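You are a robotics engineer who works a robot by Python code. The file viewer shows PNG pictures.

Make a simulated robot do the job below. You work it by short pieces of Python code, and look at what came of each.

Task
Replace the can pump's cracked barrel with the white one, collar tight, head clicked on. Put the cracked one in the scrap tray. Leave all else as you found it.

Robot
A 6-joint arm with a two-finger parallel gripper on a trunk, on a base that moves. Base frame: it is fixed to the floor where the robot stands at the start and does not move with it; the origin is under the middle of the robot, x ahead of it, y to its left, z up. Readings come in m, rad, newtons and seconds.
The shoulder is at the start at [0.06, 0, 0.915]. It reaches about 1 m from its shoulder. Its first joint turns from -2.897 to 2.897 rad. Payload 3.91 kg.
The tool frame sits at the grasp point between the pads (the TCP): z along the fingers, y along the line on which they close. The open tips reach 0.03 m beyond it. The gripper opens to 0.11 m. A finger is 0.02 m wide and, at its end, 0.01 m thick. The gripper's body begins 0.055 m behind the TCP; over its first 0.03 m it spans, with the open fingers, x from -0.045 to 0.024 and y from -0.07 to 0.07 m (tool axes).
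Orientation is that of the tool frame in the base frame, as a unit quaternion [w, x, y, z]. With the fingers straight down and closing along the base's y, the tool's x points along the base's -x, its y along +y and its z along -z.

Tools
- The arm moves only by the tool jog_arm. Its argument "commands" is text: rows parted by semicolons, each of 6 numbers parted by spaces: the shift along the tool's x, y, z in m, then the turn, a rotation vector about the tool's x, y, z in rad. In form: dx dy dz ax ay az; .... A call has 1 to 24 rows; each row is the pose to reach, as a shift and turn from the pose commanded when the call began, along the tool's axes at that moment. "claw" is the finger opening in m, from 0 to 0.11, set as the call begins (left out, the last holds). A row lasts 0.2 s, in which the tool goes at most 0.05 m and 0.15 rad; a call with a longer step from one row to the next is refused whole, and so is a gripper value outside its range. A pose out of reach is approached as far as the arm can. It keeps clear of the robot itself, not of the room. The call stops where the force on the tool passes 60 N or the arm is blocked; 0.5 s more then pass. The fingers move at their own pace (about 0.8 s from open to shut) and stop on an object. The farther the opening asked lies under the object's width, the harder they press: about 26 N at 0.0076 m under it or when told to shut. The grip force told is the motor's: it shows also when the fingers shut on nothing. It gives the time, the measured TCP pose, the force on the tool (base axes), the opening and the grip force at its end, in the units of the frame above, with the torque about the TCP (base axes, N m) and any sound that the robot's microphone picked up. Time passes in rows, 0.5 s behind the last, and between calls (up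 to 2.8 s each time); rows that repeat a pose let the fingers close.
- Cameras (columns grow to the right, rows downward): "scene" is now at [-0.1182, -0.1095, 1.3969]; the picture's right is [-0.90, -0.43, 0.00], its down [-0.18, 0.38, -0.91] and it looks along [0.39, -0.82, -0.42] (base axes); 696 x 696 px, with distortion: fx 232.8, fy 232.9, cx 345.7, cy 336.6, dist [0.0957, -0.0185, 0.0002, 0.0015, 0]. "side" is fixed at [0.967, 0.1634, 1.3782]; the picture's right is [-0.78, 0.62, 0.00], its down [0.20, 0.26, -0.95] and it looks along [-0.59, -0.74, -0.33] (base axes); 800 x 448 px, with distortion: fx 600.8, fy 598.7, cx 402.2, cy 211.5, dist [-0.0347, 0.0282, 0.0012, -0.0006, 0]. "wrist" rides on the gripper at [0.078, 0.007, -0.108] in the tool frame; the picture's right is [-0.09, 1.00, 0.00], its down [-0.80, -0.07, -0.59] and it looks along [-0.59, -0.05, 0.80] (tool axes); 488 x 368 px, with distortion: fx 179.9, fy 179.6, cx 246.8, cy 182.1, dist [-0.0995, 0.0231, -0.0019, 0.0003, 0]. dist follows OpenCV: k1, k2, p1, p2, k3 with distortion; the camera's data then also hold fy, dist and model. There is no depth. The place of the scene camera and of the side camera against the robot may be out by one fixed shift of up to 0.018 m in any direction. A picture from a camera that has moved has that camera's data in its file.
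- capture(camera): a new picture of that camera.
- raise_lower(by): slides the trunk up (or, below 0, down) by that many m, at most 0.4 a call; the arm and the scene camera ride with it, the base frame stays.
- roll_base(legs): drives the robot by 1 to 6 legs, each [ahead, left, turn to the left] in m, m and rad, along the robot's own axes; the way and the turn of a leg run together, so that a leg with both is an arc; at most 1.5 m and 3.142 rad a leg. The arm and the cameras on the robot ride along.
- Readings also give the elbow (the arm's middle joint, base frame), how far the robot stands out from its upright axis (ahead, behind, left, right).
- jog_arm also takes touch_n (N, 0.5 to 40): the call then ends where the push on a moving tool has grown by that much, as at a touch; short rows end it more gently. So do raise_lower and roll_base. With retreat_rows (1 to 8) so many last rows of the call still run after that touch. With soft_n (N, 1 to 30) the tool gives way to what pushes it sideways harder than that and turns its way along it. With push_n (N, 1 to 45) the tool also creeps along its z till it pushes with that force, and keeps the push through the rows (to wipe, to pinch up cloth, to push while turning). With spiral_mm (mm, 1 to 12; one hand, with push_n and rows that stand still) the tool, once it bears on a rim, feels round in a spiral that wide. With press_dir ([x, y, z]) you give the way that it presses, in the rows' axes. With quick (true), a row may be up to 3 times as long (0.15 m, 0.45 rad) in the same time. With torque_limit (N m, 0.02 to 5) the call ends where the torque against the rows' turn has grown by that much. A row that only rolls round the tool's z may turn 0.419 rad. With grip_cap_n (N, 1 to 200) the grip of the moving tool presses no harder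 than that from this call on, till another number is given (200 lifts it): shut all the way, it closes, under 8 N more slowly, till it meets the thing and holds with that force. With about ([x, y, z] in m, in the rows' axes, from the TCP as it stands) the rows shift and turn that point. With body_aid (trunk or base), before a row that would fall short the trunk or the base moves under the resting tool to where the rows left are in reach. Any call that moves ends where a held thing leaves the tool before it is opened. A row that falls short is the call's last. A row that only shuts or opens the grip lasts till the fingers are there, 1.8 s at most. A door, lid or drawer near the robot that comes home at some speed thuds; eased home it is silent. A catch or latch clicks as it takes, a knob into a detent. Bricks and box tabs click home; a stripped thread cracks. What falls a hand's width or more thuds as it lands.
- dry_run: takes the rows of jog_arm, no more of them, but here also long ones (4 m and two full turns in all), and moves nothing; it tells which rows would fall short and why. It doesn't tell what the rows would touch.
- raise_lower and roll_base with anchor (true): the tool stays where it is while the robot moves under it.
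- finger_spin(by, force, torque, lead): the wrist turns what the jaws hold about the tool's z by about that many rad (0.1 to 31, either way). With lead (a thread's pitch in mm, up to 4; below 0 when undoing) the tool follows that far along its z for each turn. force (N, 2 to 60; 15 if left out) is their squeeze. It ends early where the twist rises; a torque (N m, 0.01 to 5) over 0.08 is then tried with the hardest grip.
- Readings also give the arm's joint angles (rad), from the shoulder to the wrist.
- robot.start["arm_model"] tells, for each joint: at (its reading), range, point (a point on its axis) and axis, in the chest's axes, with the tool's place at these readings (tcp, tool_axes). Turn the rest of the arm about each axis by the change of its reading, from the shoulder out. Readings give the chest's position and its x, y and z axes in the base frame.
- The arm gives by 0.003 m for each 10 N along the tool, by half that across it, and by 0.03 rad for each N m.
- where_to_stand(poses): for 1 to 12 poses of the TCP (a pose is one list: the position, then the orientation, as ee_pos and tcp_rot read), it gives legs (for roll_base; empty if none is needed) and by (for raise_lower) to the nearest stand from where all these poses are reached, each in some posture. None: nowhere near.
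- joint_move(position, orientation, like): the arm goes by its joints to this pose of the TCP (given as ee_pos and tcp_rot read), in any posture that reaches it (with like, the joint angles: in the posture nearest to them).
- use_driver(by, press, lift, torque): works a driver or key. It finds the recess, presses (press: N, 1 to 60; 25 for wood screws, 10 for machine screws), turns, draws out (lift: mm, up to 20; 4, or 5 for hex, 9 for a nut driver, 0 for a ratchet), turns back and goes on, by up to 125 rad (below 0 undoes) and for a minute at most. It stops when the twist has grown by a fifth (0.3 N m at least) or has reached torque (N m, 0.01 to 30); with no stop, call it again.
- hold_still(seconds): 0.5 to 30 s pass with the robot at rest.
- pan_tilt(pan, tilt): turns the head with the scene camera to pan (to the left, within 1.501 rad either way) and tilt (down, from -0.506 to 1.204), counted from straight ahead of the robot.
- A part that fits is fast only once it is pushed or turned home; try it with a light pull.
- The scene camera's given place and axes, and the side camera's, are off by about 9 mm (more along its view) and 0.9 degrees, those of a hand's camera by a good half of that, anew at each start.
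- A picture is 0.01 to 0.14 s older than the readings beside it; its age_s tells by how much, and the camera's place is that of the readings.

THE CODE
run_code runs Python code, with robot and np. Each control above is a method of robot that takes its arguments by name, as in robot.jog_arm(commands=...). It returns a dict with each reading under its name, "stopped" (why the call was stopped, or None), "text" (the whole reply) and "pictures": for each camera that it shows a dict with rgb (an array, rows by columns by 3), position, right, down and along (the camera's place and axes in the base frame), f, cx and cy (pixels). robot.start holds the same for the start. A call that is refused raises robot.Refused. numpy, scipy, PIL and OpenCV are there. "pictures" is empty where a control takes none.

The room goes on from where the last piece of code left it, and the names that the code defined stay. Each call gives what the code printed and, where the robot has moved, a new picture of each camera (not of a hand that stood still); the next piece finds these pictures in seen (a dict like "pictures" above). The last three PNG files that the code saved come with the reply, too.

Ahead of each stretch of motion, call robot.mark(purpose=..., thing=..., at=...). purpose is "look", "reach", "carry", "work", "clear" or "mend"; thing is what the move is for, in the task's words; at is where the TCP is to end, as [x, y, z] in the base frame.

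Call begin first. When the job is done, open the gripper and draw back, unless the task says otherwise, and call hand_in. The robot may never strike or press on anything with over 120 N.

Request:
begin()

```text
The code runs in /workdir/runs/start0.
clock: 0.0
ee_pos: [0.4075, -0.2344, 1.2472]
tcp_rot: [0.002, 0.0, 1.0, -0.002]
ft_force: [0.3, -0.6, -0.3]
moment: [-0.02, 0.06, -0.02]
opening: 0.11
gripper_force: 0.1
joint angles: [0.436, 0.267, 0.0, 0.86, -0.002, 2.011, -0.436]
elbow: [0.1185, -0.0286, 1.3446]
trunk travel left (down, up): [-0.33, 0.21]
robot x, y, heading: [-0.0017, -0.0048, 0.003]
stands out: [0.487, 0.28, 0.28, 0.304]
chest position: [0.0006, -0.0007, 0.9158]
chest axes: [[1.0, 0.0, -0.0005], [0.0, 1.0, 0.0006], [0.0005, -0.0006, 1.0]]
head pan, tilt: [-1.131, 0.433]
at 0 s; pictures: scene, wrist, side
```

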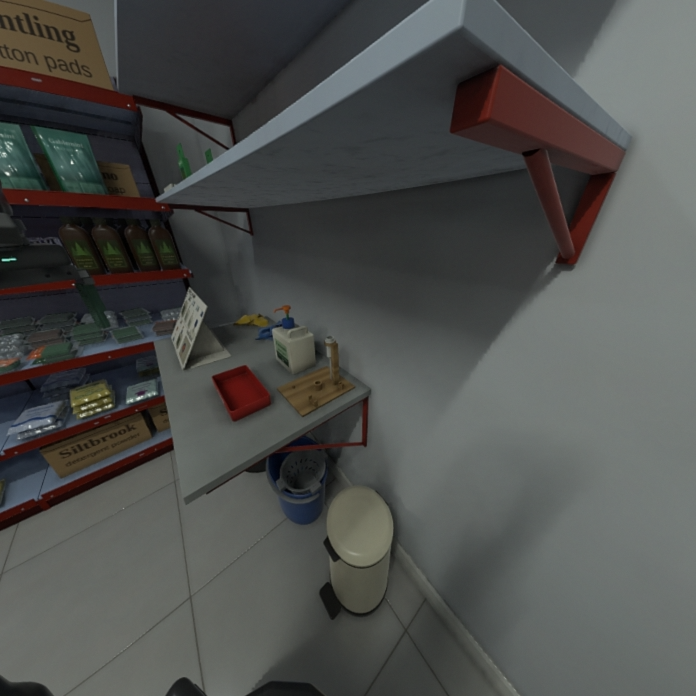

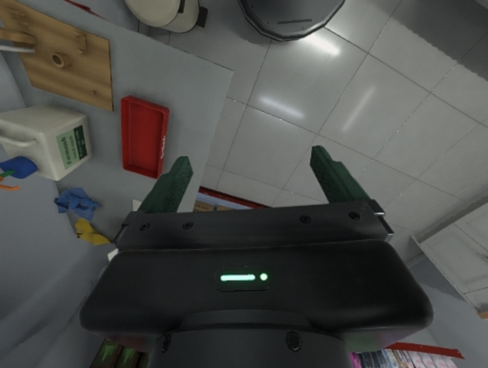

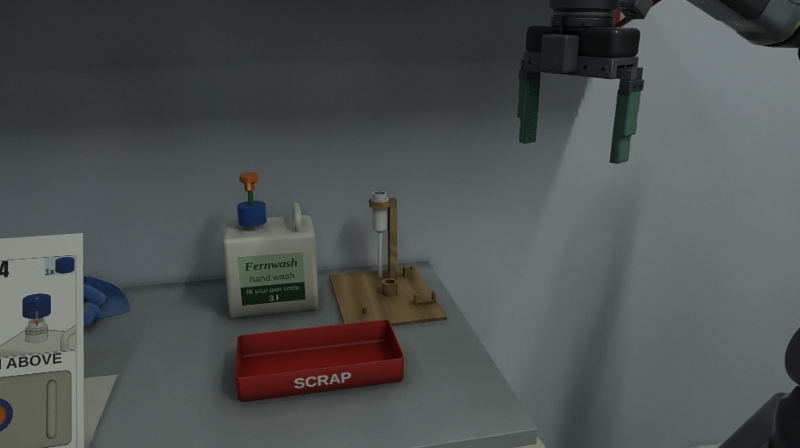

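```python
import cv2, os
from PIL import Image
print(robot.start.keys())
print(robot.start['text'])
print(robot.start['arm_model'])
P=robot.start['pictures']
for k,v in P.items():
    print(k,{a:b for a,b in v.items() if a!='rgb'})
def crop(p,box,s,name):
    im=Image.fromarray(p['rgb'] if isinstance(p,dict) else p).crop(box)
    im=im.resize((int(im.width*s),int(im.height*s)),Image.LANCZOS); im.save(name)
crop(P['side'],(200,150,480,410),4,'a.png')
crop(P['scene'],(150,270,390,450),5,'b.png')
crop(P['wrist'],(0,0,244,260),4,'c.png')
print(os.listdir('.'))
```

```text
dict_keys(['stopped', 'text', 'clock', 'ee_pos', 'tcp_rot', 'ft_force', 'moment', 'opening', 'gripper_force', 'joint angles', 'elbow', 'trunk travel left (down, up)', 'robot x, y, heading', 'stands out', 'chest position', 'chest axes', 'head pan, tilt', 'pictures', 'arm_model'])
clock: 0.0
ee_pos: [0.4075, -0.2344, 1.2472]
tcp_rot: [0.002, 0.0, 1.0, -0.002]
ft_force: [0.3, -0.6, -0.3]
moment: [-0.02, 0.06, -0.02]
opening: 0.11
gripper_force: 0.1
joint angles: [0.436, 0.267, 0.0, 0.86, -0.002, 2.011, -0.436]
elbow: [0.1185, -0.0286, 1.3446]
trunk travel left (down, up): [-0.33, 0.21]
robot x, y, heading: [-0.0017, -0.0048, 0.003]
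stands out: [0.487, 0.28, 0.28, 0.304]
chest position: [0.0006, -0.0007, 0.9158]
chest axes: [[1.0, 0.0, -0.0005], [0.0, 1.0, 0.0006], [0.0005, -0.0006, 1.0]]
head pan, tilt: [-1.131, 0.433]
{'at': [0.43563, 0.26634, 0.0, 0.85975, -0.00105, 2.00992, -0.43616], 'range': [[-2.86234, 2.86234], [-1.46608, 2.05949], [0.0, 0.0], [0.03491, 2.6529], [-2.86234, 2.86234], [-2.00713, 2.00713], [-3.00197, 3.00197]], 'point': [[0.0597, 0.0004, -0.1799], [0.0596, 0.0005, 0.0001], [0.0903, -0.0137, 0.1246], [0.1183, -0.0266, 0.4282], [0.232, -0.0796, 0.4327], [0.4048, -0.2318, 0.5382], [0.4052, -0.2321, 0.4682]], 'axis': [[0.0005, -0.0006, -1.0], [0.422, 0.9066, -0.0003], [0.0, 0.0, 0.0], [0.422, 0.9066, -0.0003], [0.8182, -0.3807, 0.4308], [0.4225, 0.9064, -0.0013], [0.0051, -0.0039, -1.0]], 'slides': [False, False, False, False, False, False, False], 'tcp': [0.4059, -0.2326, 0.3332], 'tool_axes': [[-1.0, 0.0001, -0.0051], [0.0001, 1.0, -0.0039], [0.0051, -0.0039, -1.0]]}
scene {'position': array([-0.1182, -0.1095,  1.3969]), 'right': array([-9.049e-01, -4.257e-01,  2.000e-04]), 'down': array([-0.1788,  0.3797, -0.9077]), 'along': array([ 0.3863, -0.8213, -0.4197]), 'f': 232.8, 'cx': 345.7, 'cy': 336.6, 'fy': 232.9, 'dist': array([ 0.0957, -0.0185,  0.0002,  0.0015,  0.    ]), 'model': 'radial', 'age_s': 0.106}
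wrist {'position': array([ 0.3299, -0.2255,  1.3555]), 'right': array([ 0.0871,  0.9962, -0.0012]), 'down': array([ 0.7995, -0.0692,  0.5967]), 'along': array([ 0.5943, -0.053 , -0.8025]), 'f': 179.9, 'cx': 246.8, 'cy': 182.1, 'fy': 179.6, 'dist': array([-0.0995,  0.0231, -0.0019,  0.0003,  0.    ]), 'model': 'radial', 'age_s': 0.111}
side {'position': array([0.967 , 0.1634, 1.3782]), 'right': array([-0.784 ,  0.6208,  0.    ]), 'down': array([ 0.2019,  0.255 , -0.9456]), 'along': array([-0.587 , -0.7414, -0.3253]), 'f': 600.8, 'cx': 402.2, 'cy': 211.5, 'fy': 598.7, 'dist': array([-0.0347,  0.0282,  0.0012, -0.0006,  0.    ]), 'model': 'radial', 'age_s': 0.108}
['now.json', '.link', '.new', 'a.png', '.mark', 'c.png', '.shown', 'printed.txt', 'pics', 'b.png']
at 0 s; pictures: a.png, b.png, c.png
```

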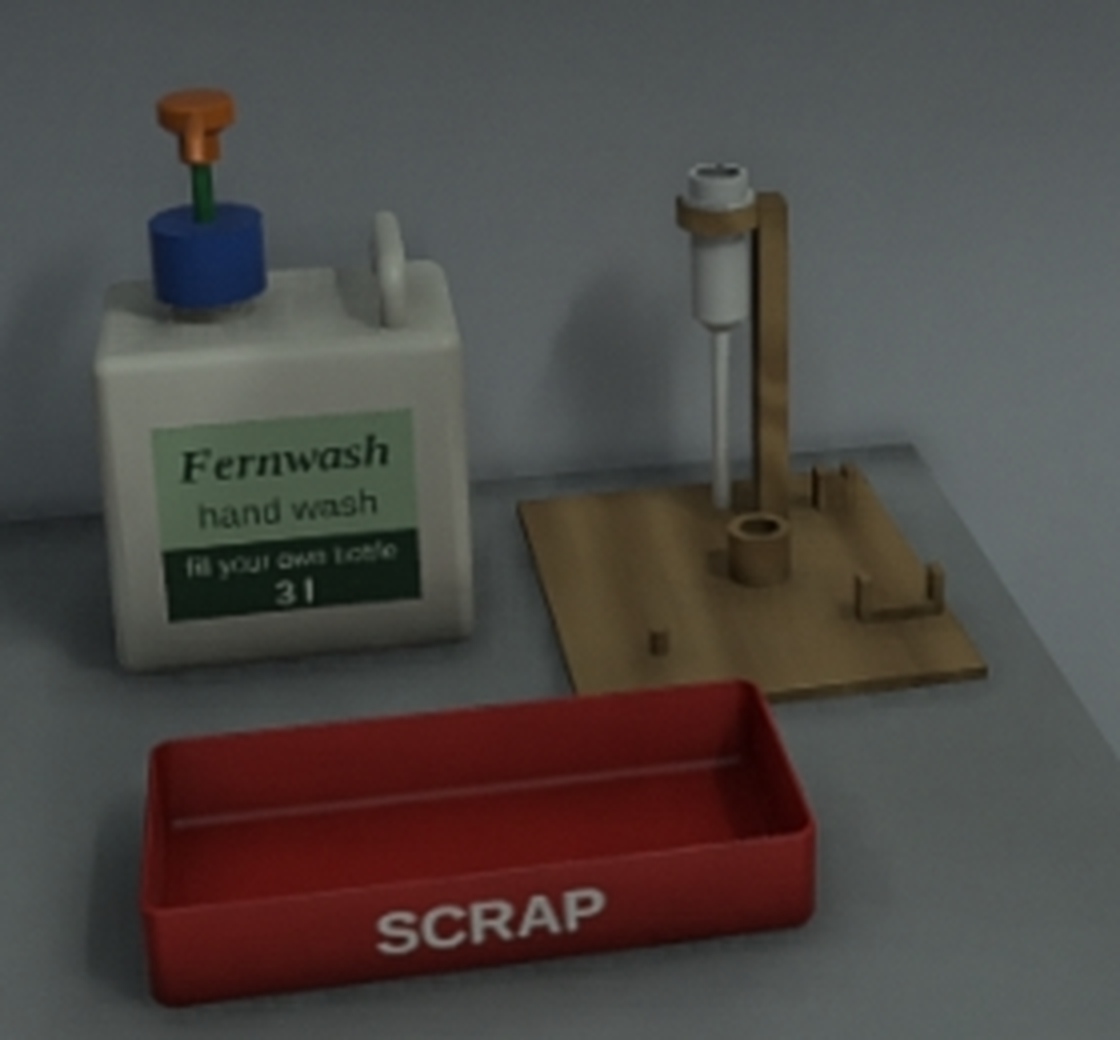

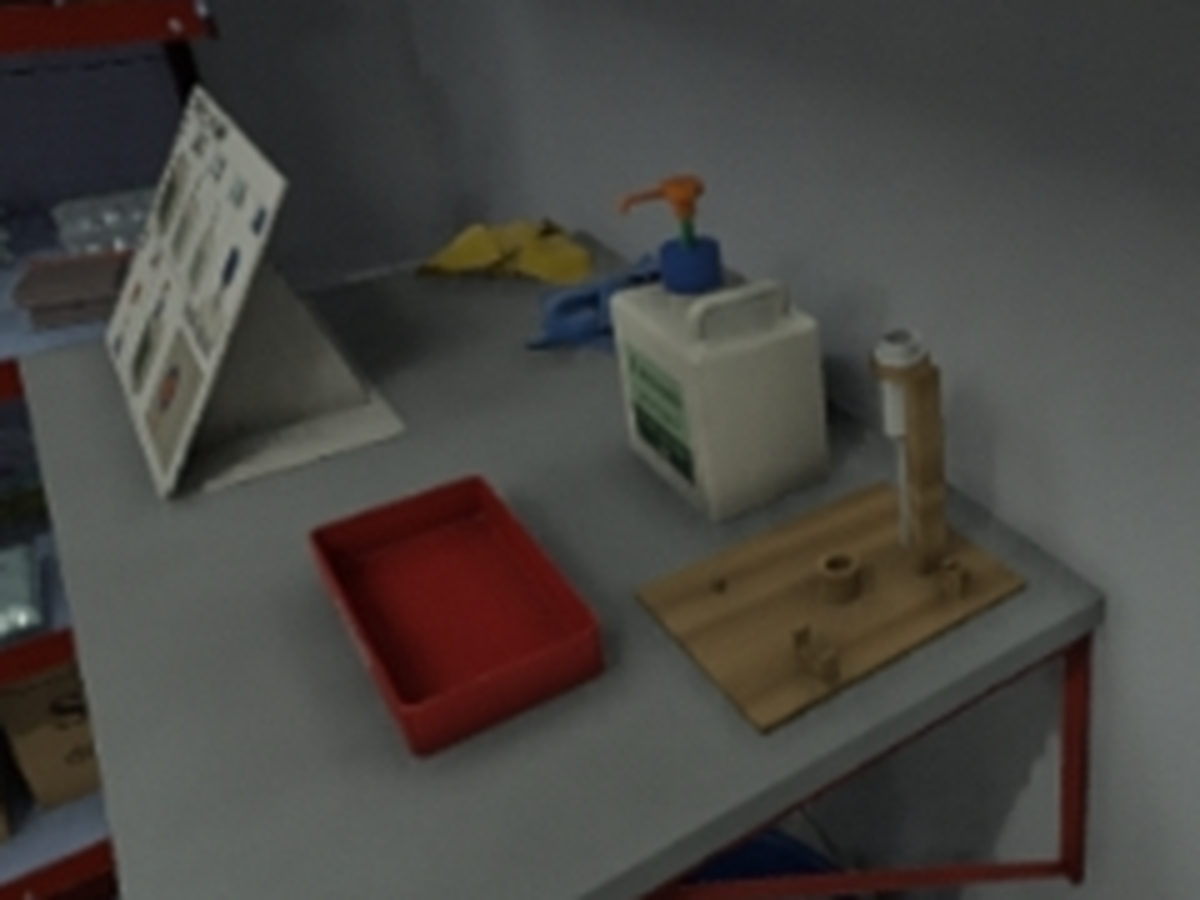

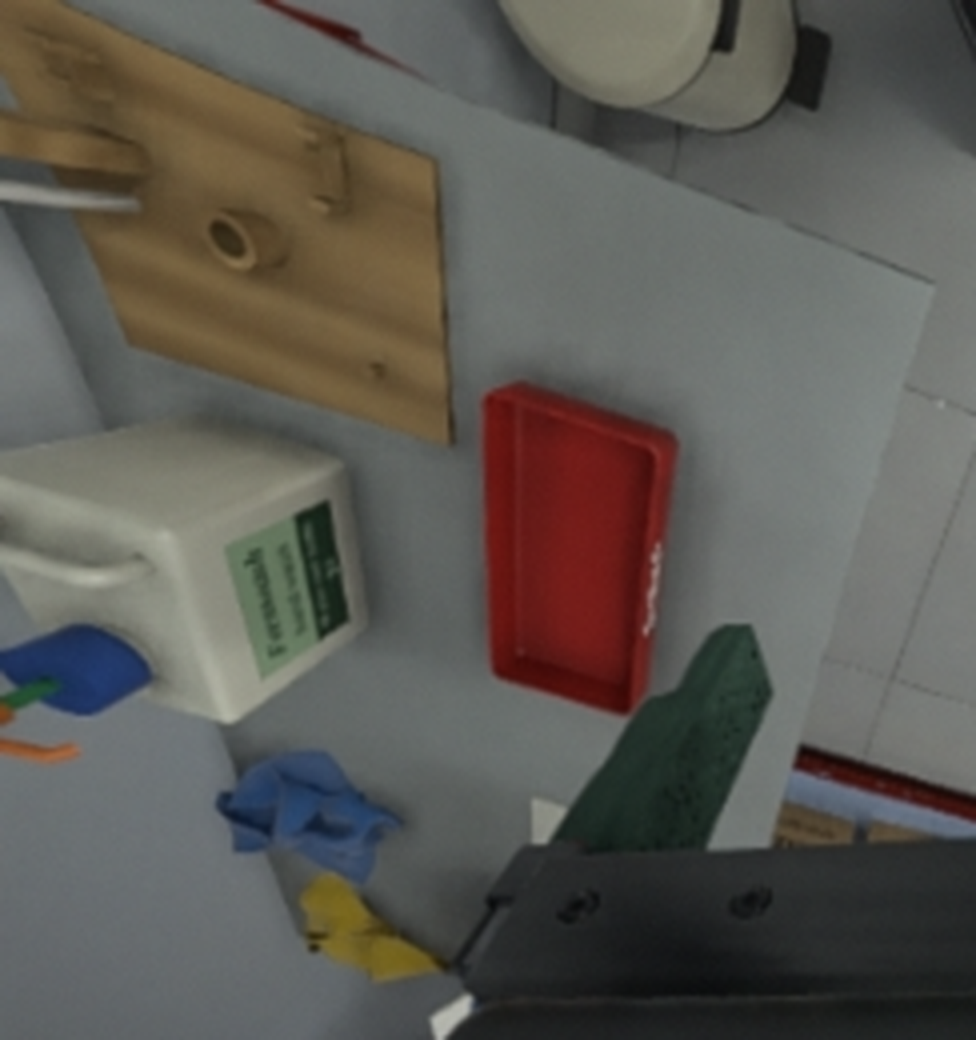

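```python
from scipy.spatial.transform import Rotation as Rot
from scipy.optimize import least_squares
np.set_printoptions(precision=4,suppress=True,linewidth=160)
def Kd(p): return np.array([[p['f'],0,p['cx']],[0,p.get('fy',p['f']),p['cy']],[0,0,1.]]),np.array(p.get('dist',np.zeros(5)),float)
def Rc(p):
    M=np.array([p['right'],p['down'],p['along']],float)
    u,s,vt=np.linalg.svd(M); return u@vt
def ray(p,uv):
    K,d=Kd(p)
    n=cv2.undistortPointsIter(np.array([[uv]],float),K,d,None,None,(cv2.TERM_CRITERIA_COUNT|cv2.TERM_CRITERIA_EPS,200,1e-10))[0,0]
    v=Rc(p).T@np.array([n[0],n[1],1.]); return np.array(p['position'],float),v/np.linalg.norm(v)
def proj(p,X):
    K,d=Kd(p); X=np.atleast_2d(np.array(X,float))
    Xc=(X-p['position'])@Rc(p).T
    return cv2.projectPoints(Xc,np.zeros(3),np.zeros(3),K,d)[0][:,0]
def tri(obs):
    A=np.zeros((3,3));b=np.zeros(3);rs=[]
    for p,uv in obs:
        o,v=ray(p,uv);M=np.eye(3)-np.outer(v,v);A+=M;b+=M@o;rs.append((o,M))
    X=np.linalg.solve(A,b)
    return X,np.array([np.linalg.norm(M@(X-o)) for o,M in rs])
def onz(p,uv,z):
    o,v=ray(p,uv);return o+v*(z-o[2])/v[2]
S0,C0,W0=P['side'],P['scene'],P['wrist']
sa=lambda x,y:(200+x/4-.5,150+y/4-.5)
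sb=lambda x,y:(150+x/5-.5,270+y/5-.5)
sc=lambda x,y:(x/4-.5,y/4-.5)
pts={'head top':[(S0,sa(196,98)),(C0,sb(683,182))],
'collar top':[(S0,sa(206,217)),(C0,sb(690,247))],
'barrel top':[(S0,sa(718,171)),(C0,sb(899,338))],
'cup top':[(S0,sa(759,526)),(C0,sb(840,563)),(W0,sc(230,240))],
'peg':[(S0,sa(659,634)),(C0,sb(719,581)),(W0,sc(374,370))],
'board FR':[(S0,sa(987,670)),(C0,sb(764,728)),(W0,sc(438,160))],
'board BL':[(S0,sa(518,503)),(W0,sc(130,343))],
'board FL':[(C0,sb(638,592)),(W0,sc(450,443))],
'table BR':[(S0,sa(912,446)),(C0,sb(1104,595))],
'table FR':[(S0,(538,431)),(C0,(185,497)),(W0,sc(934,285))],
'tray FR top':[(S0,sa(812,825)),(C0,sb(405,712)),(W0,sc(672,437))],
'tray FL top':[(S0,sa(145,912)),(C0,sb(310,535)),(W0,sc(632,712))],
'tray BL top':[(S0,sa(155,745)),(C0,sb(480,476)),(W0,sc(492,675))],
'tray BR top':[(S0,sa(750,682)),(C0,sb(600,625)),(W0,sc(486,395))],
'spout':[(C0,sb(622,207)),(W0,sc(76,750))],
'card TR':[(S0,(83,234)),(C0,sb(288,182))],
}
for k,o in pts.items(): print(k,*tri(o))
crop(S0,(0,220,140,448),5,'a.png')
```

```text
head top [ 0.52   -0.8683  1.0881] [0.0088 0.0088]
collar top [ 0.5206 -0.868   1.0293] [0.0088 0.0088]
barrel top [ 0.2728 -0.7949  1.0219] [0.0084 0.0084]
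cup top [ 0.2915 -0.723   0.8486] [0.007  0.0178 0.0186]
peg [ 0.3777 -0.6873  0.8299] [0.0077 0.0172 0.0195]
board FR [ 0.2651 -0.5804  0.8202] [0.0072 0.0169 0.0164]
board BL [ 0.3341 -0.8857  0.8004] [0.0118 0.0118]
board FL [ 0.416  -0.6335  0.8525] [0.0132 0.0132]
table BR [ 0.1132 -0.8267  0.8145] [0.0104 0.0104]
table FR [ 0.3727 -0.2728  0.8084] [0.0077 0.0131 0.0108]
tray FR top [ 0.4492 -0.4714  0.8581] [0.0116 0.016  0.0236]
tray FL top [ 0.6795 -0.5878  0.8515] [0.0081 0.0163 0.0216]
tray BL top [ 0.6268 -0.7014  0.8526] [0.0069 0.0174 0.0201]
tray BR top [ 0.4002 -0.5874  0.8565] [0.0068 0.0151 0.0157]
spout [ 0.5086 -0.7703  1.0879] [0.0186 0.0186]
card TR [ 0.8318 -0.7422  1.0798] [0.0083 0.0083]
at 0 s; pictures: a.png
```

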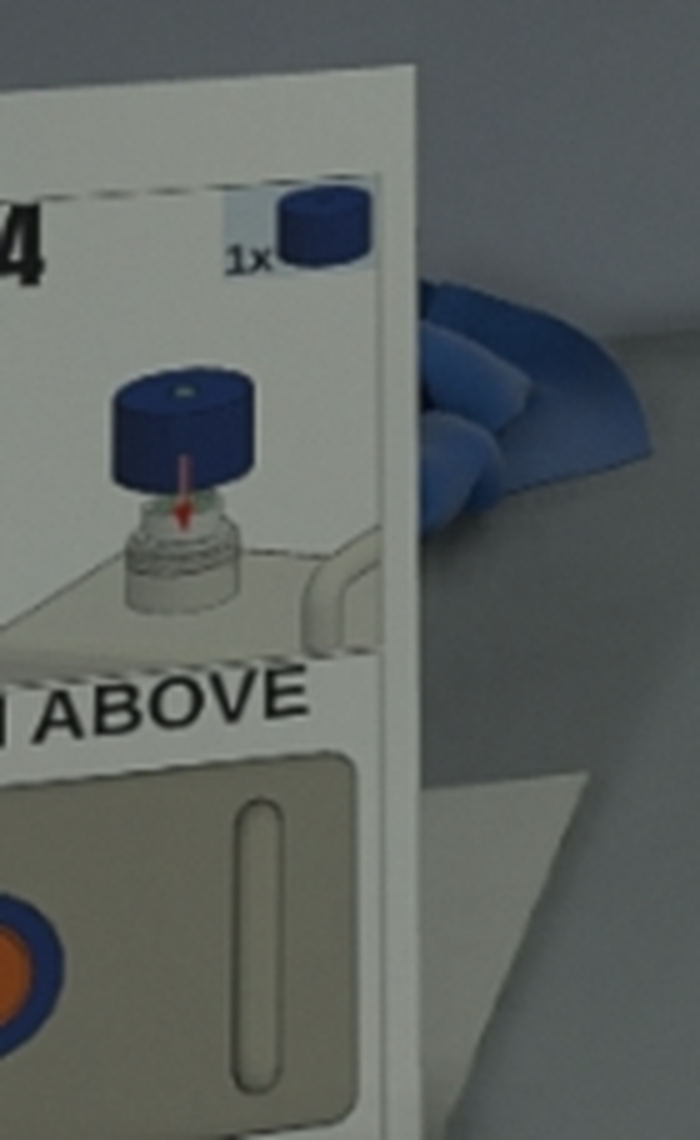

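```python
O=np.array([0.3727,-0.2728,0]);U=np.array([0.9056,-0.4242,0]);V=np.array([-0.4242,-0.9056,0]);Z=np.array([0,0,1.])
def T(X): X=np.array(X)-O; return np.array([X@U,X@V,X[2]])
def W(u,v,z): return O+u*U+v*V+z*Z
def onv(p,uv,v0):
    o,d=ray(p,uv); t=(v0-(o-O)@V)/(d@V); return o+t*d
for k,o in pts.items(): print(k,T(tri(o)[0]))
for n,uv in {'shelf back near':(626,152),'shelf back far':(250,207),'shelf back mid':(450,181),'brk low':(567,263),'brk far low':(252,233),'upper brk':(232,120)}.items():
    print(n,T(onv(C0,uv,0.615)))
zs=onv(C0,(450,181),0.615)[2]
for n,uv in {'front near':(463,28),'front far':(157,202),'mid':(300,120)}.items():
    print(n,T(onz(C0,uv,zs)))
for n,uv in {'bin':(360,612),'bucket':(303,522),'rack1':(0,530),'rack2':(172,450),'wallfloor':(500,680),'wallfloor2':(400,560)}.items():
    print(n,T(onz(C0,uv,0)),onz(C0,uv,0))
for n,uv in {'card BR':sb(168,497),'card BL':sb(107,340),'table FL':sb(20,355)}.items():
    print(n,T(onz(C0,uv,0.82)))
crop(W0,(0,0,488,368),2.5,'a.png')
crop(C0,(0,0,696,696),1.8,'b.png')
```

```text
head top [0.386  0.4768 1.0881]
collar top [0.3864 0.4763 1.0293]
barrel top [0.1309 0.5152 1.0219]
cup top [0.1174 0.4422 0.8486]
peg [0.1804 0.3732 0.8299]
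board FR [0.0331 0.3242 0.8202]
board BL [0.2251 0.5714 0.8004]
board FL [0.1922 0.3083 0.8525]
table BR [-0.0001  0.6117  0.8145]
table FR [-0.      0.      0.8084]
tray FR top [0.1535 0.1474 0.8581]
tray FL top [0.4115 0.1551 0.8515]
tray BL top [0.4119 0.2804 0.8526]
tray BR top [0.1584 0.2732 0.8565]
spout [0.3341 0.3929 1.0879]
card TR [0.6149 0.2304 1.0798]
shelf back near [-0.4315  0.615   1.4758]
shelf back far [0.9777 0.615  1.4859]
shelf back mid [-0.1887  0.615   1.478 ]
brk low [-0.4196  0.615   1.3341]
brk far low [1.0159 0.615  1.3584]
upper brk [1.0138 0.615  1.8384]
front near [-0.417   0.2124  1.478 ]
front far [1.0183 0.2178 1.478 ]
mid [-0.2754  0.206   1.478 ]
bin [-0.2036  0.3891  0.    ] [ 0.0233 -0.5388  0.    ]
bucket [0.1999 0.3657 0.    ] [ 0.3986 -0.6887  0.    ]
rack1 [ 1.1582 -0.7605  0.    ] [ 1.7441 -0.0754  0.    ]
rack2 [ 1.1553 -0.0854  0.    ] [ 1.4551 -0.6855  0.    ]
wallfloor [-0.6024  0.6495  0.    ] [-0.4483 -0.6054  0.    ]
wallfloor2 [-0.2083  0.6337  0.    ] [-0.0847 -0.7583  0.    ]
card BR [0.6435 0.0886 0.82  ]
card BL [1.0647 0.0935 0.82  ]
table FL [1.0753 0.0205 0.82  ]
at 0 s; pictures: a.png, b.png
```

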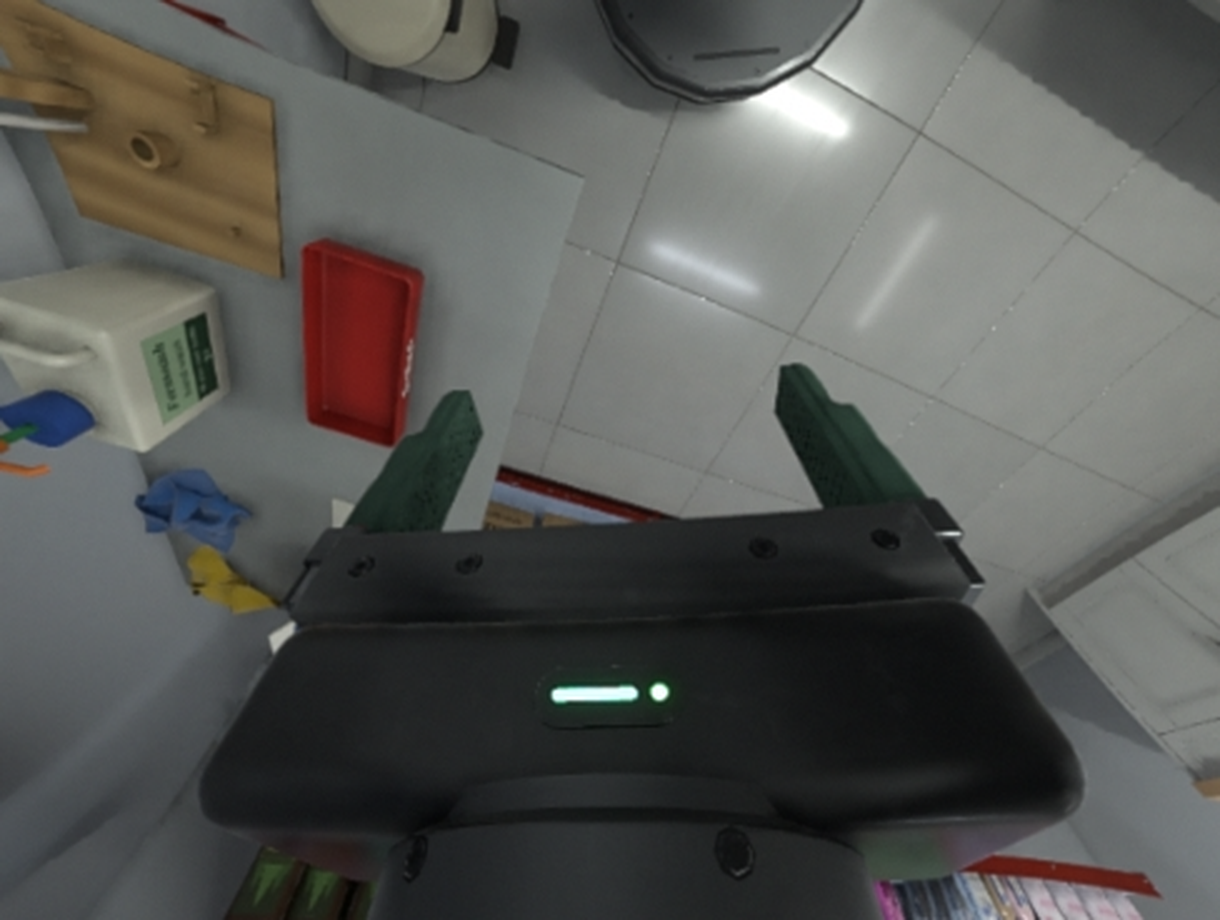

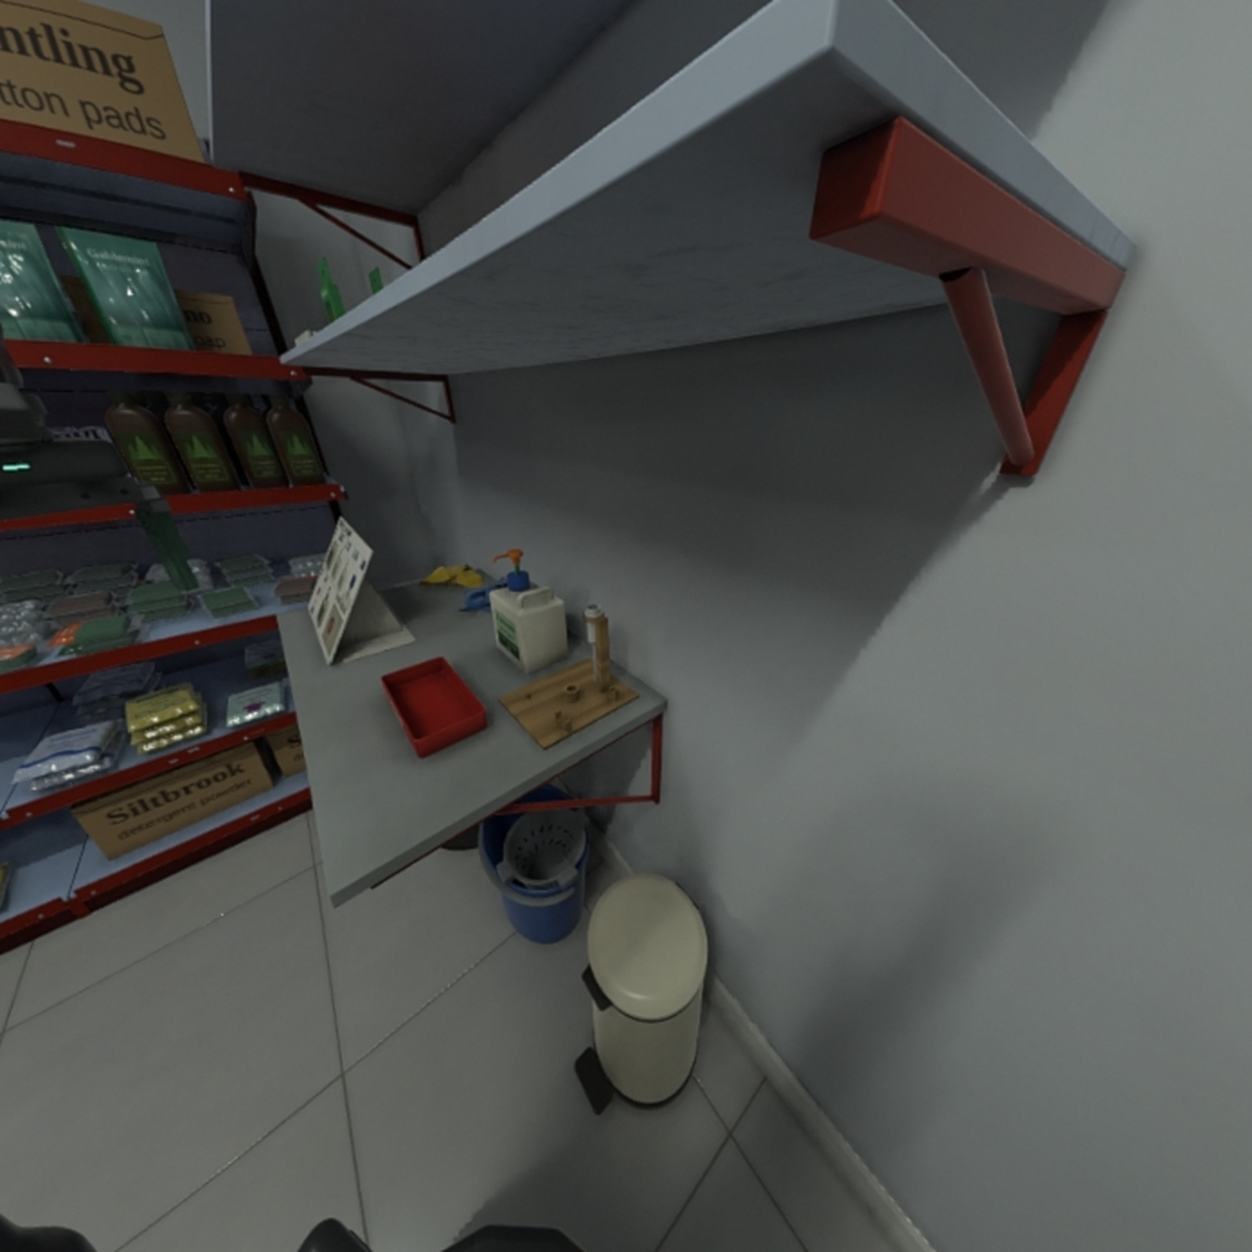

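```python
robot.mark(purpose="look",thing="the aisle in front of the bench",at=[0.4075,-0.2344,1.2472])
r=robot.pan_tilt(pan=0.25,tilt=0.55)
print(r['text'])
print(r['pictures'].keys())
```

```text
clock: 1.9
ee_pos: [0.4076, -0.2341, 1.2473]
tcp_rot: [0.002, 0.0, 1.0, -0.001]
ft_force: [-0.1, 0.7, -0.5]
moment: [0.0, -0.02, 0.02]
opening: 0.11
gripper_force: 0.0
joint angles: [0.436, 0.267, 0.0, 0.859, 0.0, 2.011, -0.436]
elbow: [0.1185, -0.0286, 1.3446]
trunk travel left (down, up): [-0.33, 0.21]
robot x, y, heading: [-0.0017, -0.0048, 0.003]
stands out: [0.487, 0.28, 0.28, 0.304]
chest position: [0.0006, -0.0007, 0.9158]
chest axes: [[1.0, 0.0, -0.0005], [0.0, 1.0, 0.0005], [0.0005, -0.0005, 1.0]]
head pan, tilt: [0.25, 0.55]
dict_keys([])
at 2 s; pictures: scene, wrist, side
```

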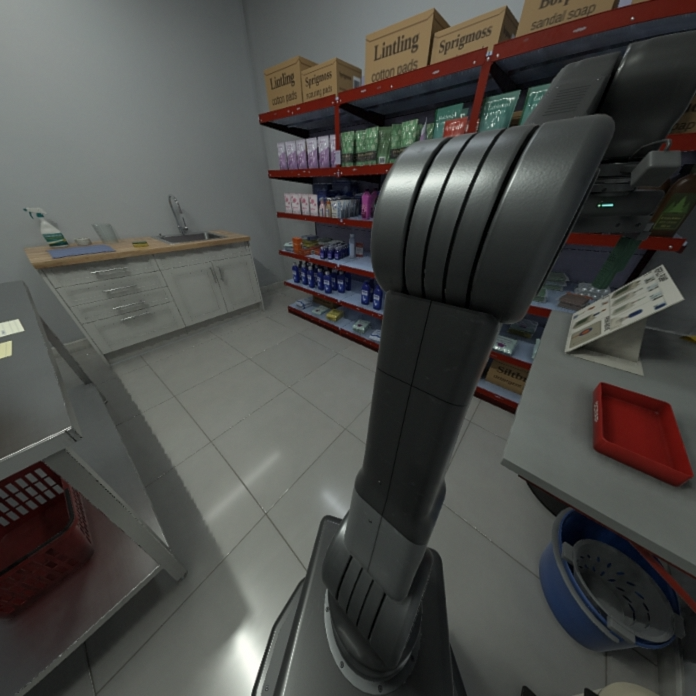

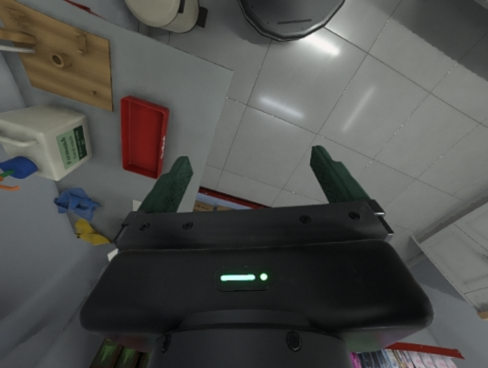

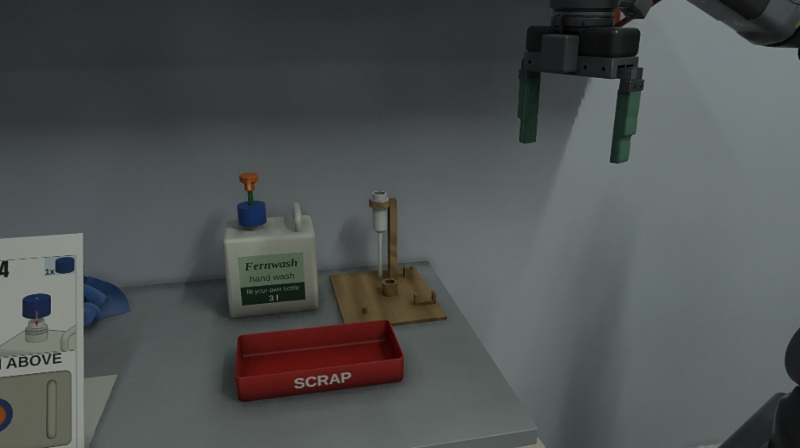

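```python
C1=seen['scene'];print({a:b for a,b in C1.items() if a!='rgb'})
for n,uv in {'plat FL':(325,518),'plat FR':(437,550),'ring':(326,600),'ringb':(370,692),'ringr':(420,640)}.items():
    print(n,onz(C1,uv,0.72),onz(C1,uv,0.78),onz(C1,uv,0.84))
for n,uv in {'steel leg':(182,578),'steel leg far':(108,400),'sink':(107,355),'sinkr':(262,307)}.items(): print(n,onz(C1,uv,0),T(onz(C1,uv,0)))
print('table FR',onz(C1,(502,459),0.815))
AM=robot.start['arm_model']
def fk(q,chest=np.zeros(3),Rch=np.eye(3)):
    R=np.eye(3);t=np.zeros(3);P_=[]
    for i in range(7):
        a=np.array(AM['axis'][i]);p=np.array(AM['point'][i])
        P_.append(R@p+t)
        if np.linalg.norm(a)<.5: continue
        Ri=Rot.from_rotvec(a/np.linalg.norm(a)*(q[i]-AM['at'][i])).as_matrix()
        t=t+R@(p-Ri@p);R=R@Ri
    tcp=R@np.array(AM['tcp'])+t; Rt=R@np.array(AM['tool_axes']).T
    return chest+Rch@tcp,Rch@Rt,[chest+Rch@x for x in P_]
def ik(pos,Rt,chest,Rch,q0):
    idx=[0,1,3,4,5,6];lo=np.array([AM['range'][i][0] for i in idx]);hi=np.array([AM['range'][i][1] for i in idx])
    def f(x):
        q=np.zeros(7);q[idx]=x;p,R,_=fk(q,chest,Rch)
        return np.r_[p-pos,0.3*Rot.from_matrix(R@Rt.T).as_rotvec()]
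    s=least_squares(f,np.clip(np.array(q0)[idx],lo+1e-3,hi-1e-3),bounds=(lo,hi));q=np.zeros(7);q[idx]=s.x
    return q,np.linalg.norm(s.fun)
def Rdown(xdir):
    x=np.array(xdir,float);x/=np.linalg.norm(x);z=-Z;return np.c_[x,np.cross(z,x),z]
def quat(R): x,y,z,w=Rot.from_matrix(R).as_quat();return [w,x,y,z]
def Rq(q): return Rot.from_quat([q[1],q[2],q[3],q[0]]).as_matrix()
hd=np.arctan2(V[1],V[0]);Rch=Rot.from_euler('z',hd).as_matrix()
tg={'can hi':(0.386,0.476,1.2),'can':(0.386,0.476,1.02),'white':(0.131,0.515,1.02),'white hi':(0.131,0.515,1.2),'cup':(0.117,0.442,0.86),'peg':(0.18,0.373,0.85),'tray':(0.28,0.21,0.86)}
for su,sv,dz in [(0.25,-0.3,0),(0.25,-0.3,0.1),(0.25,-0.3,0.2),(0.25,-0.25,0.1),(0.25,-0.25,0.2),(0.25,-0.2,0)]:
    print(su,sv,dz)
    ch=W(su,sv,0.9158+dz)
    for k,t in tg.items():
        q,e=ik(W(*t),Rdown(-V),ch,Rch,[0,0.8,0,0.8,0,1.5,0]);_,_,pp=fk(q,ch,Rch)
        print('  ',k,q,round(e,4),'elbow',T(pp[3]),'wr',T(pp[5]))
print(robot.where_to_stand(poses=[list(W(*t))+quat(Rdown(-V)) for t in tg.values()])['text'])
crop(C1,(550,250,696,390),7,'a.png')
```

```text
{'position': array([-0.0569,  0.028 ,  1.383 ]), 'right': array([ 0.2475, -0.9689, -0.0007]), 'down': array([-0.5066, -0.1288, -0.8525]), 'along': array([ 0.8259,  0.2113, -0.5227]), 'f': 232.8, 'cx': 345.7, 'cy': 336.6, 'fy': 232.9, 'dist': array([ 0.0957, -0.0185,  0.0002,  0.0015,  0.    ]), 'model': 'radial', 'age_s': 0.098}
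plat FL [0.1886 0.1419 0.72  ] [0.1664 0.1316 0.78  ] [0.1442 0.1213 0.84  ]
plat FR [ 0.1986 -0.1058  0.72  ] [ 0.1755 -0.0937  0.78  ] [ 0.1524 -0.0816  0.84  ]
ring [0.0732 0.1003 0.72  ] [0.0614 0.0937 0.78  ] [0.0496 0.0872 0.84  ]
ringb [0.0041 0.0072 0.72  ] [-0.0014  0.009   0.78  ] [-0.0069  0.0109  0.84  ]
ringr [ 0.0725 -0.0671  0.72  ] [ 0.0608 -0.0585  0.78  ] [ 0.049  -0.0499  0.84  ]
steel leg [0.1359 0.7705 0.    ] [-0.657  -0.8444  0.    ]
steel leg far [0.8078 2.0927 0.    ] [-0.6094 -2.3268  0.    ]
sink [1.2463 2.7039 0.    ] [-0.4716 -3.0663  0.    ]
sinkr [2.6118 1.932  0.    ] [ 1.0924 -2.9465  0.    ]
table FR [ 0.3815 -0.2524  0.815 ]
0.25 -0.3 0
   can hi [-0.287   0.9496  0.      0.0349 -0.0167  2.0071  0.2786] 0.0755 elbow [0.3415 0.0669 1.207 ] wr [0.3716 0.3988 1.3655]
   can [-0.2762  1.1526  0.      0.0349  0.0007  1.9528  0.2763] 0.0009 elbow [0.3523 0.118  1.1364] wr [0.3858 0.4749 1.2247]
   white [ 0.068   1.1657  0.      0.0349 -0.0045  1.8898 -0.0696] 0.0287 elbow [0.2252 0.1342 1.1315] wr [0.1362 0.4824 1.2156]
   white hi [ 0.0578  0.9666  0.      0.0349 -0.0197  1.964  -0.067 ] 0.1002 elbow [0.2319 0.0844 1.2015] wr [0.148  0.4095 1.3547]
   cup [ 0.0996  1.043   0.      0.7003  0.0007  1.3988 -0.0998] 0.0 elbow [0.2163 0.1041 1.1759] wr [0.117 0.442 1.065]
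   peg [ 0.009   0.8701  0.      1.0703  0.0008  1.2016 -0.0094] 0.0 elbow [0.2481 0.0559 1.2315] wr [0.18  0.373 1.055]
   tray [-0.2099  0.5412  0.      1.6329  0.001   0.9678  0.2092] 0.0 elbow [ 0.288  -0.0658  1.3103] wr [0.28   0.2099 1.065 ]
0.25 -0.3 0.1
   can hi [-0.2804  1.0576  0.      0.0349 -0.005   1.9964  0.2781] 0.0304 elbow [0.3476 0.0959 1.2707] wr [0.3798 0.4429 1.3924]
   can [-0.2761  1.1133  0.      0.3907  0.0008  1.6378  0.276 ] 0.0 elbow [0.3499 0.1094 1.2508] wr [0.386 0.476 1.225]
   white [ 0.0716  1.2874  0.      0.0349  0.0004  1.8167 -0.0717] 0.0017 elbow [0.2221 0.1574 1.1844] wr [0.1313 0.513  1.2246]
   white hi [ 0.064   1.0737  0.      0.0349 -0.0102  1.9319 -0.0682] 0.0571 elbow [0.2281 0.1129 1.2651] wr [0.1411 0.4522 1.3816]
   cup [ 0.0995  1.1509  0.      0.7756  0.0007  1.2156 -0.0999] 0.0 elbow [0.2137 0.13   1.2371] wr [0.117 0.442 1.065]
   peg [ 0.0089  1.0045  0.      1.1283  0.0009  1.0093 -0.0094] 0.0 elbow [0.2478 0.0955 1.289 ] wr [0.18  0.373 1.055]
   tray [-0.21    0.7292  0.      1.6999  0.0013  0.7129  0.209 ] 0.0 elbow [0.3027 0.0032 1.37  ] wr [0.28   0.2099 1.065 ]
0.25 -0.3 0.2
   can hi [-0.2761  1.1315  0.      0.1333  0.0009  1.8771  0.2761] 0.0 elbow [0.351  0.1135 1.3442] wr [0.386 0.476 1.405]
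   can [-0.2762  1.1756  0.      0.544   0.0009  1.4223  0.276 ] 0.0 elbow [0.3537 0.1228 1.3277] wr [0.386 0.476 1.225]
   white [ 0.0718  1.308   0.      0.2664  0.0007  1.5677 -0.0719] 0.0 elbow [0.2218 0.1608 1.2761] wr [0.131 0.515 1.225]
   white hi [ 0.0688  1.1895  0.      0.0349 -0.0033  1.877  -0.07  ] 0.0225 elbow [0.2245 0.1392 1.3225] wr [0.1351 0.4893 1.3981]
   cup [ 0.0994  1.2954  0.      0.7749  0.0008  1.0718 -0.0999] 0.0 elbow [0.2109 0.1578 1.2812] wr [0.117 0.442 1.065]
   peg [ 0.0088  1.17    0.      1.1212  0.001   0.8509 -0.0095] 0.0 elbow [0.2474 0.1359 1.3299] wr [0.18  0.373 1.055]
   tray [-0.2102  0.9524  0.      1.6992  0.0018  0.4904  0.2086] 0.0 elbow [0.3178 0.0738 1.4061] wr [0.28   0.2099 1.065 ]
0.25 -0.25 0.1
   can hi [-0.2962  0.9792  0.      0.154   0.0007  2.0071  0.2963] 0.0007 elbow [0.3468 0.1242 1.2974] wr [0.3859 0.4753 1.4047]
   can [-0.2962  0.956   0.      0.6986  0.0009  1.4873  0.296 ] 0.0 elbow [0.3449 0.1179 1.3049] wr [0.386 0.476 1.225]
   white [ 0.0769  1.0643  0.      0.4887  0.0007  1.5891 -0.077 ] 0.0 elbow [0.2237 0.1602 1.2684] wr [0.131 0.515 1.225]
   white hi [ 0.0741  1.0522  0.      0.0363 -0.0043  2.0071 -0.0762] 0.0207 elbow [0.2249 0.1573 1.2727] wr [0.1347 0.4934 1.3957]
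   cup [ 0.1072  1.0447  0.      1.0055  0.0008  1.0919 -0.1077] 0.0 elbow [0.2136 0.1543 1.2753] wr [0.117 0.442 1.065]
   peg [ 0.0097  0.9198  0.      1.3164  0.0009  0.9059 -0.0103] 0.0 elbow [0.2477 0.1212 1.3164] wr [0.18  0.373 1.055]
   tray [-0.2363  0.6632  0.      1.8508  0.0014  0.628   0.2351] 0.0 elbow [0.3035 0.0285 1.3857] wr [0.28   0.2099 1.065 ]
0.25 -0.25 0.2
   can hi [-0.2962  0.9261  0.      0.5327  0.0008  1.6831  0.2961] 0.0 elbow [0.3423 0.1095 1.4144] wr [0.386 0.476 1.405]
   can [-0.2963  1.0429  0.      0.8179  0.0009  1.281   0.296 ] 0.0 elbow [0.3519 0.1407 1.3758] wr [0.386 0.476 1.225]
   white [ 0.0768  1.1353  0.      0.6281  0.0007  1.3787 -0.0771] 0.0 elbow [0.2224 0.1772 1.3428] wr [0.131 0.515 1.225]
   white hi [ 0.0769  1.0608  0.      0.275   0.0007  1.8063 -0.0769] 0.0 elbow [0.2238 0.1594 1.3697] wr [0.131 0.515 1.405]
   cup [ 0.1071  1.2002  0.      1.0049  0.0009  0.937  -0.1077] 0.0 elbow [0.2098 0.1901 1.3185] wr [0.117 0.442 1.065]
   peg [ 0.0096  1.0994  0.      1.3094  0.0011  0.7332 -0.0104] 0.0 elbow [0.2473 0.1699 1.3559] wr [0.18  0.373 1.055]
   tray [-0.2365  0.9145  0.      1.85    0.0023  0.3774  0.2343] 0.0 elbow [0.3234 0.111  1.418 ] wr [0.28   0.2099 1.065 ]
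0.25 -0.2 0
   can hi [-0.3241  0.7698  0.      0.2981 -0.0092  2.0071  0.3198] 0.0274 elbow [0.3347 0.1091 1.2596] wr [0.381  0.4514 1.3899]
   can [-0.3194  0.777   0.      0.7459  0.0009  1.6189  0.3192] 0.0 elbow [0.3343 0.1119 1.2577] wr [0.386 0.476 1.225]
   white [ 0.0827  0.8806  0.      0.5621  0.0007  1.6995 -0.0828] 0.0 elbow [0.226  0.1582 1.2284] wr [0.131 0.515 1.225]
   white hi [ 0.0758  0.843   0.      0.1905 -0.0134  2.0071 -0.0822] 0.0428 elbow [0.229  0.1465 1.2395] wr [0.1388 0.4749 1.3817]
   cup [ 0.1163  0.8173  0.      1.1397  0.0007  1.1851 -0.1167] 0.0 elbow [0.2183 0.137  1.2468] wr [0.117 0.442 1.065]
   peg [ 0.0107  0.6779  0.      1.4311  0.0009  1.033  -0.0112] 0.0 elbow [0.2483 0.0902 1.2823] wr [0.18  0.373 1.055]
   tray [-0.2699  0.358   0.      1.9176  0.0011  0.8663  0.269 ] 0.0 elbow [ 0.2785 -0.0405  1.3362] wr [0.28  0.21  1.065]
legs: [[0.375, -0.225, 0.0], [0.0, 0.0, -0.262]]
by: 0.2
at 2 s; pictures: scene, wrist, side, a.png
```

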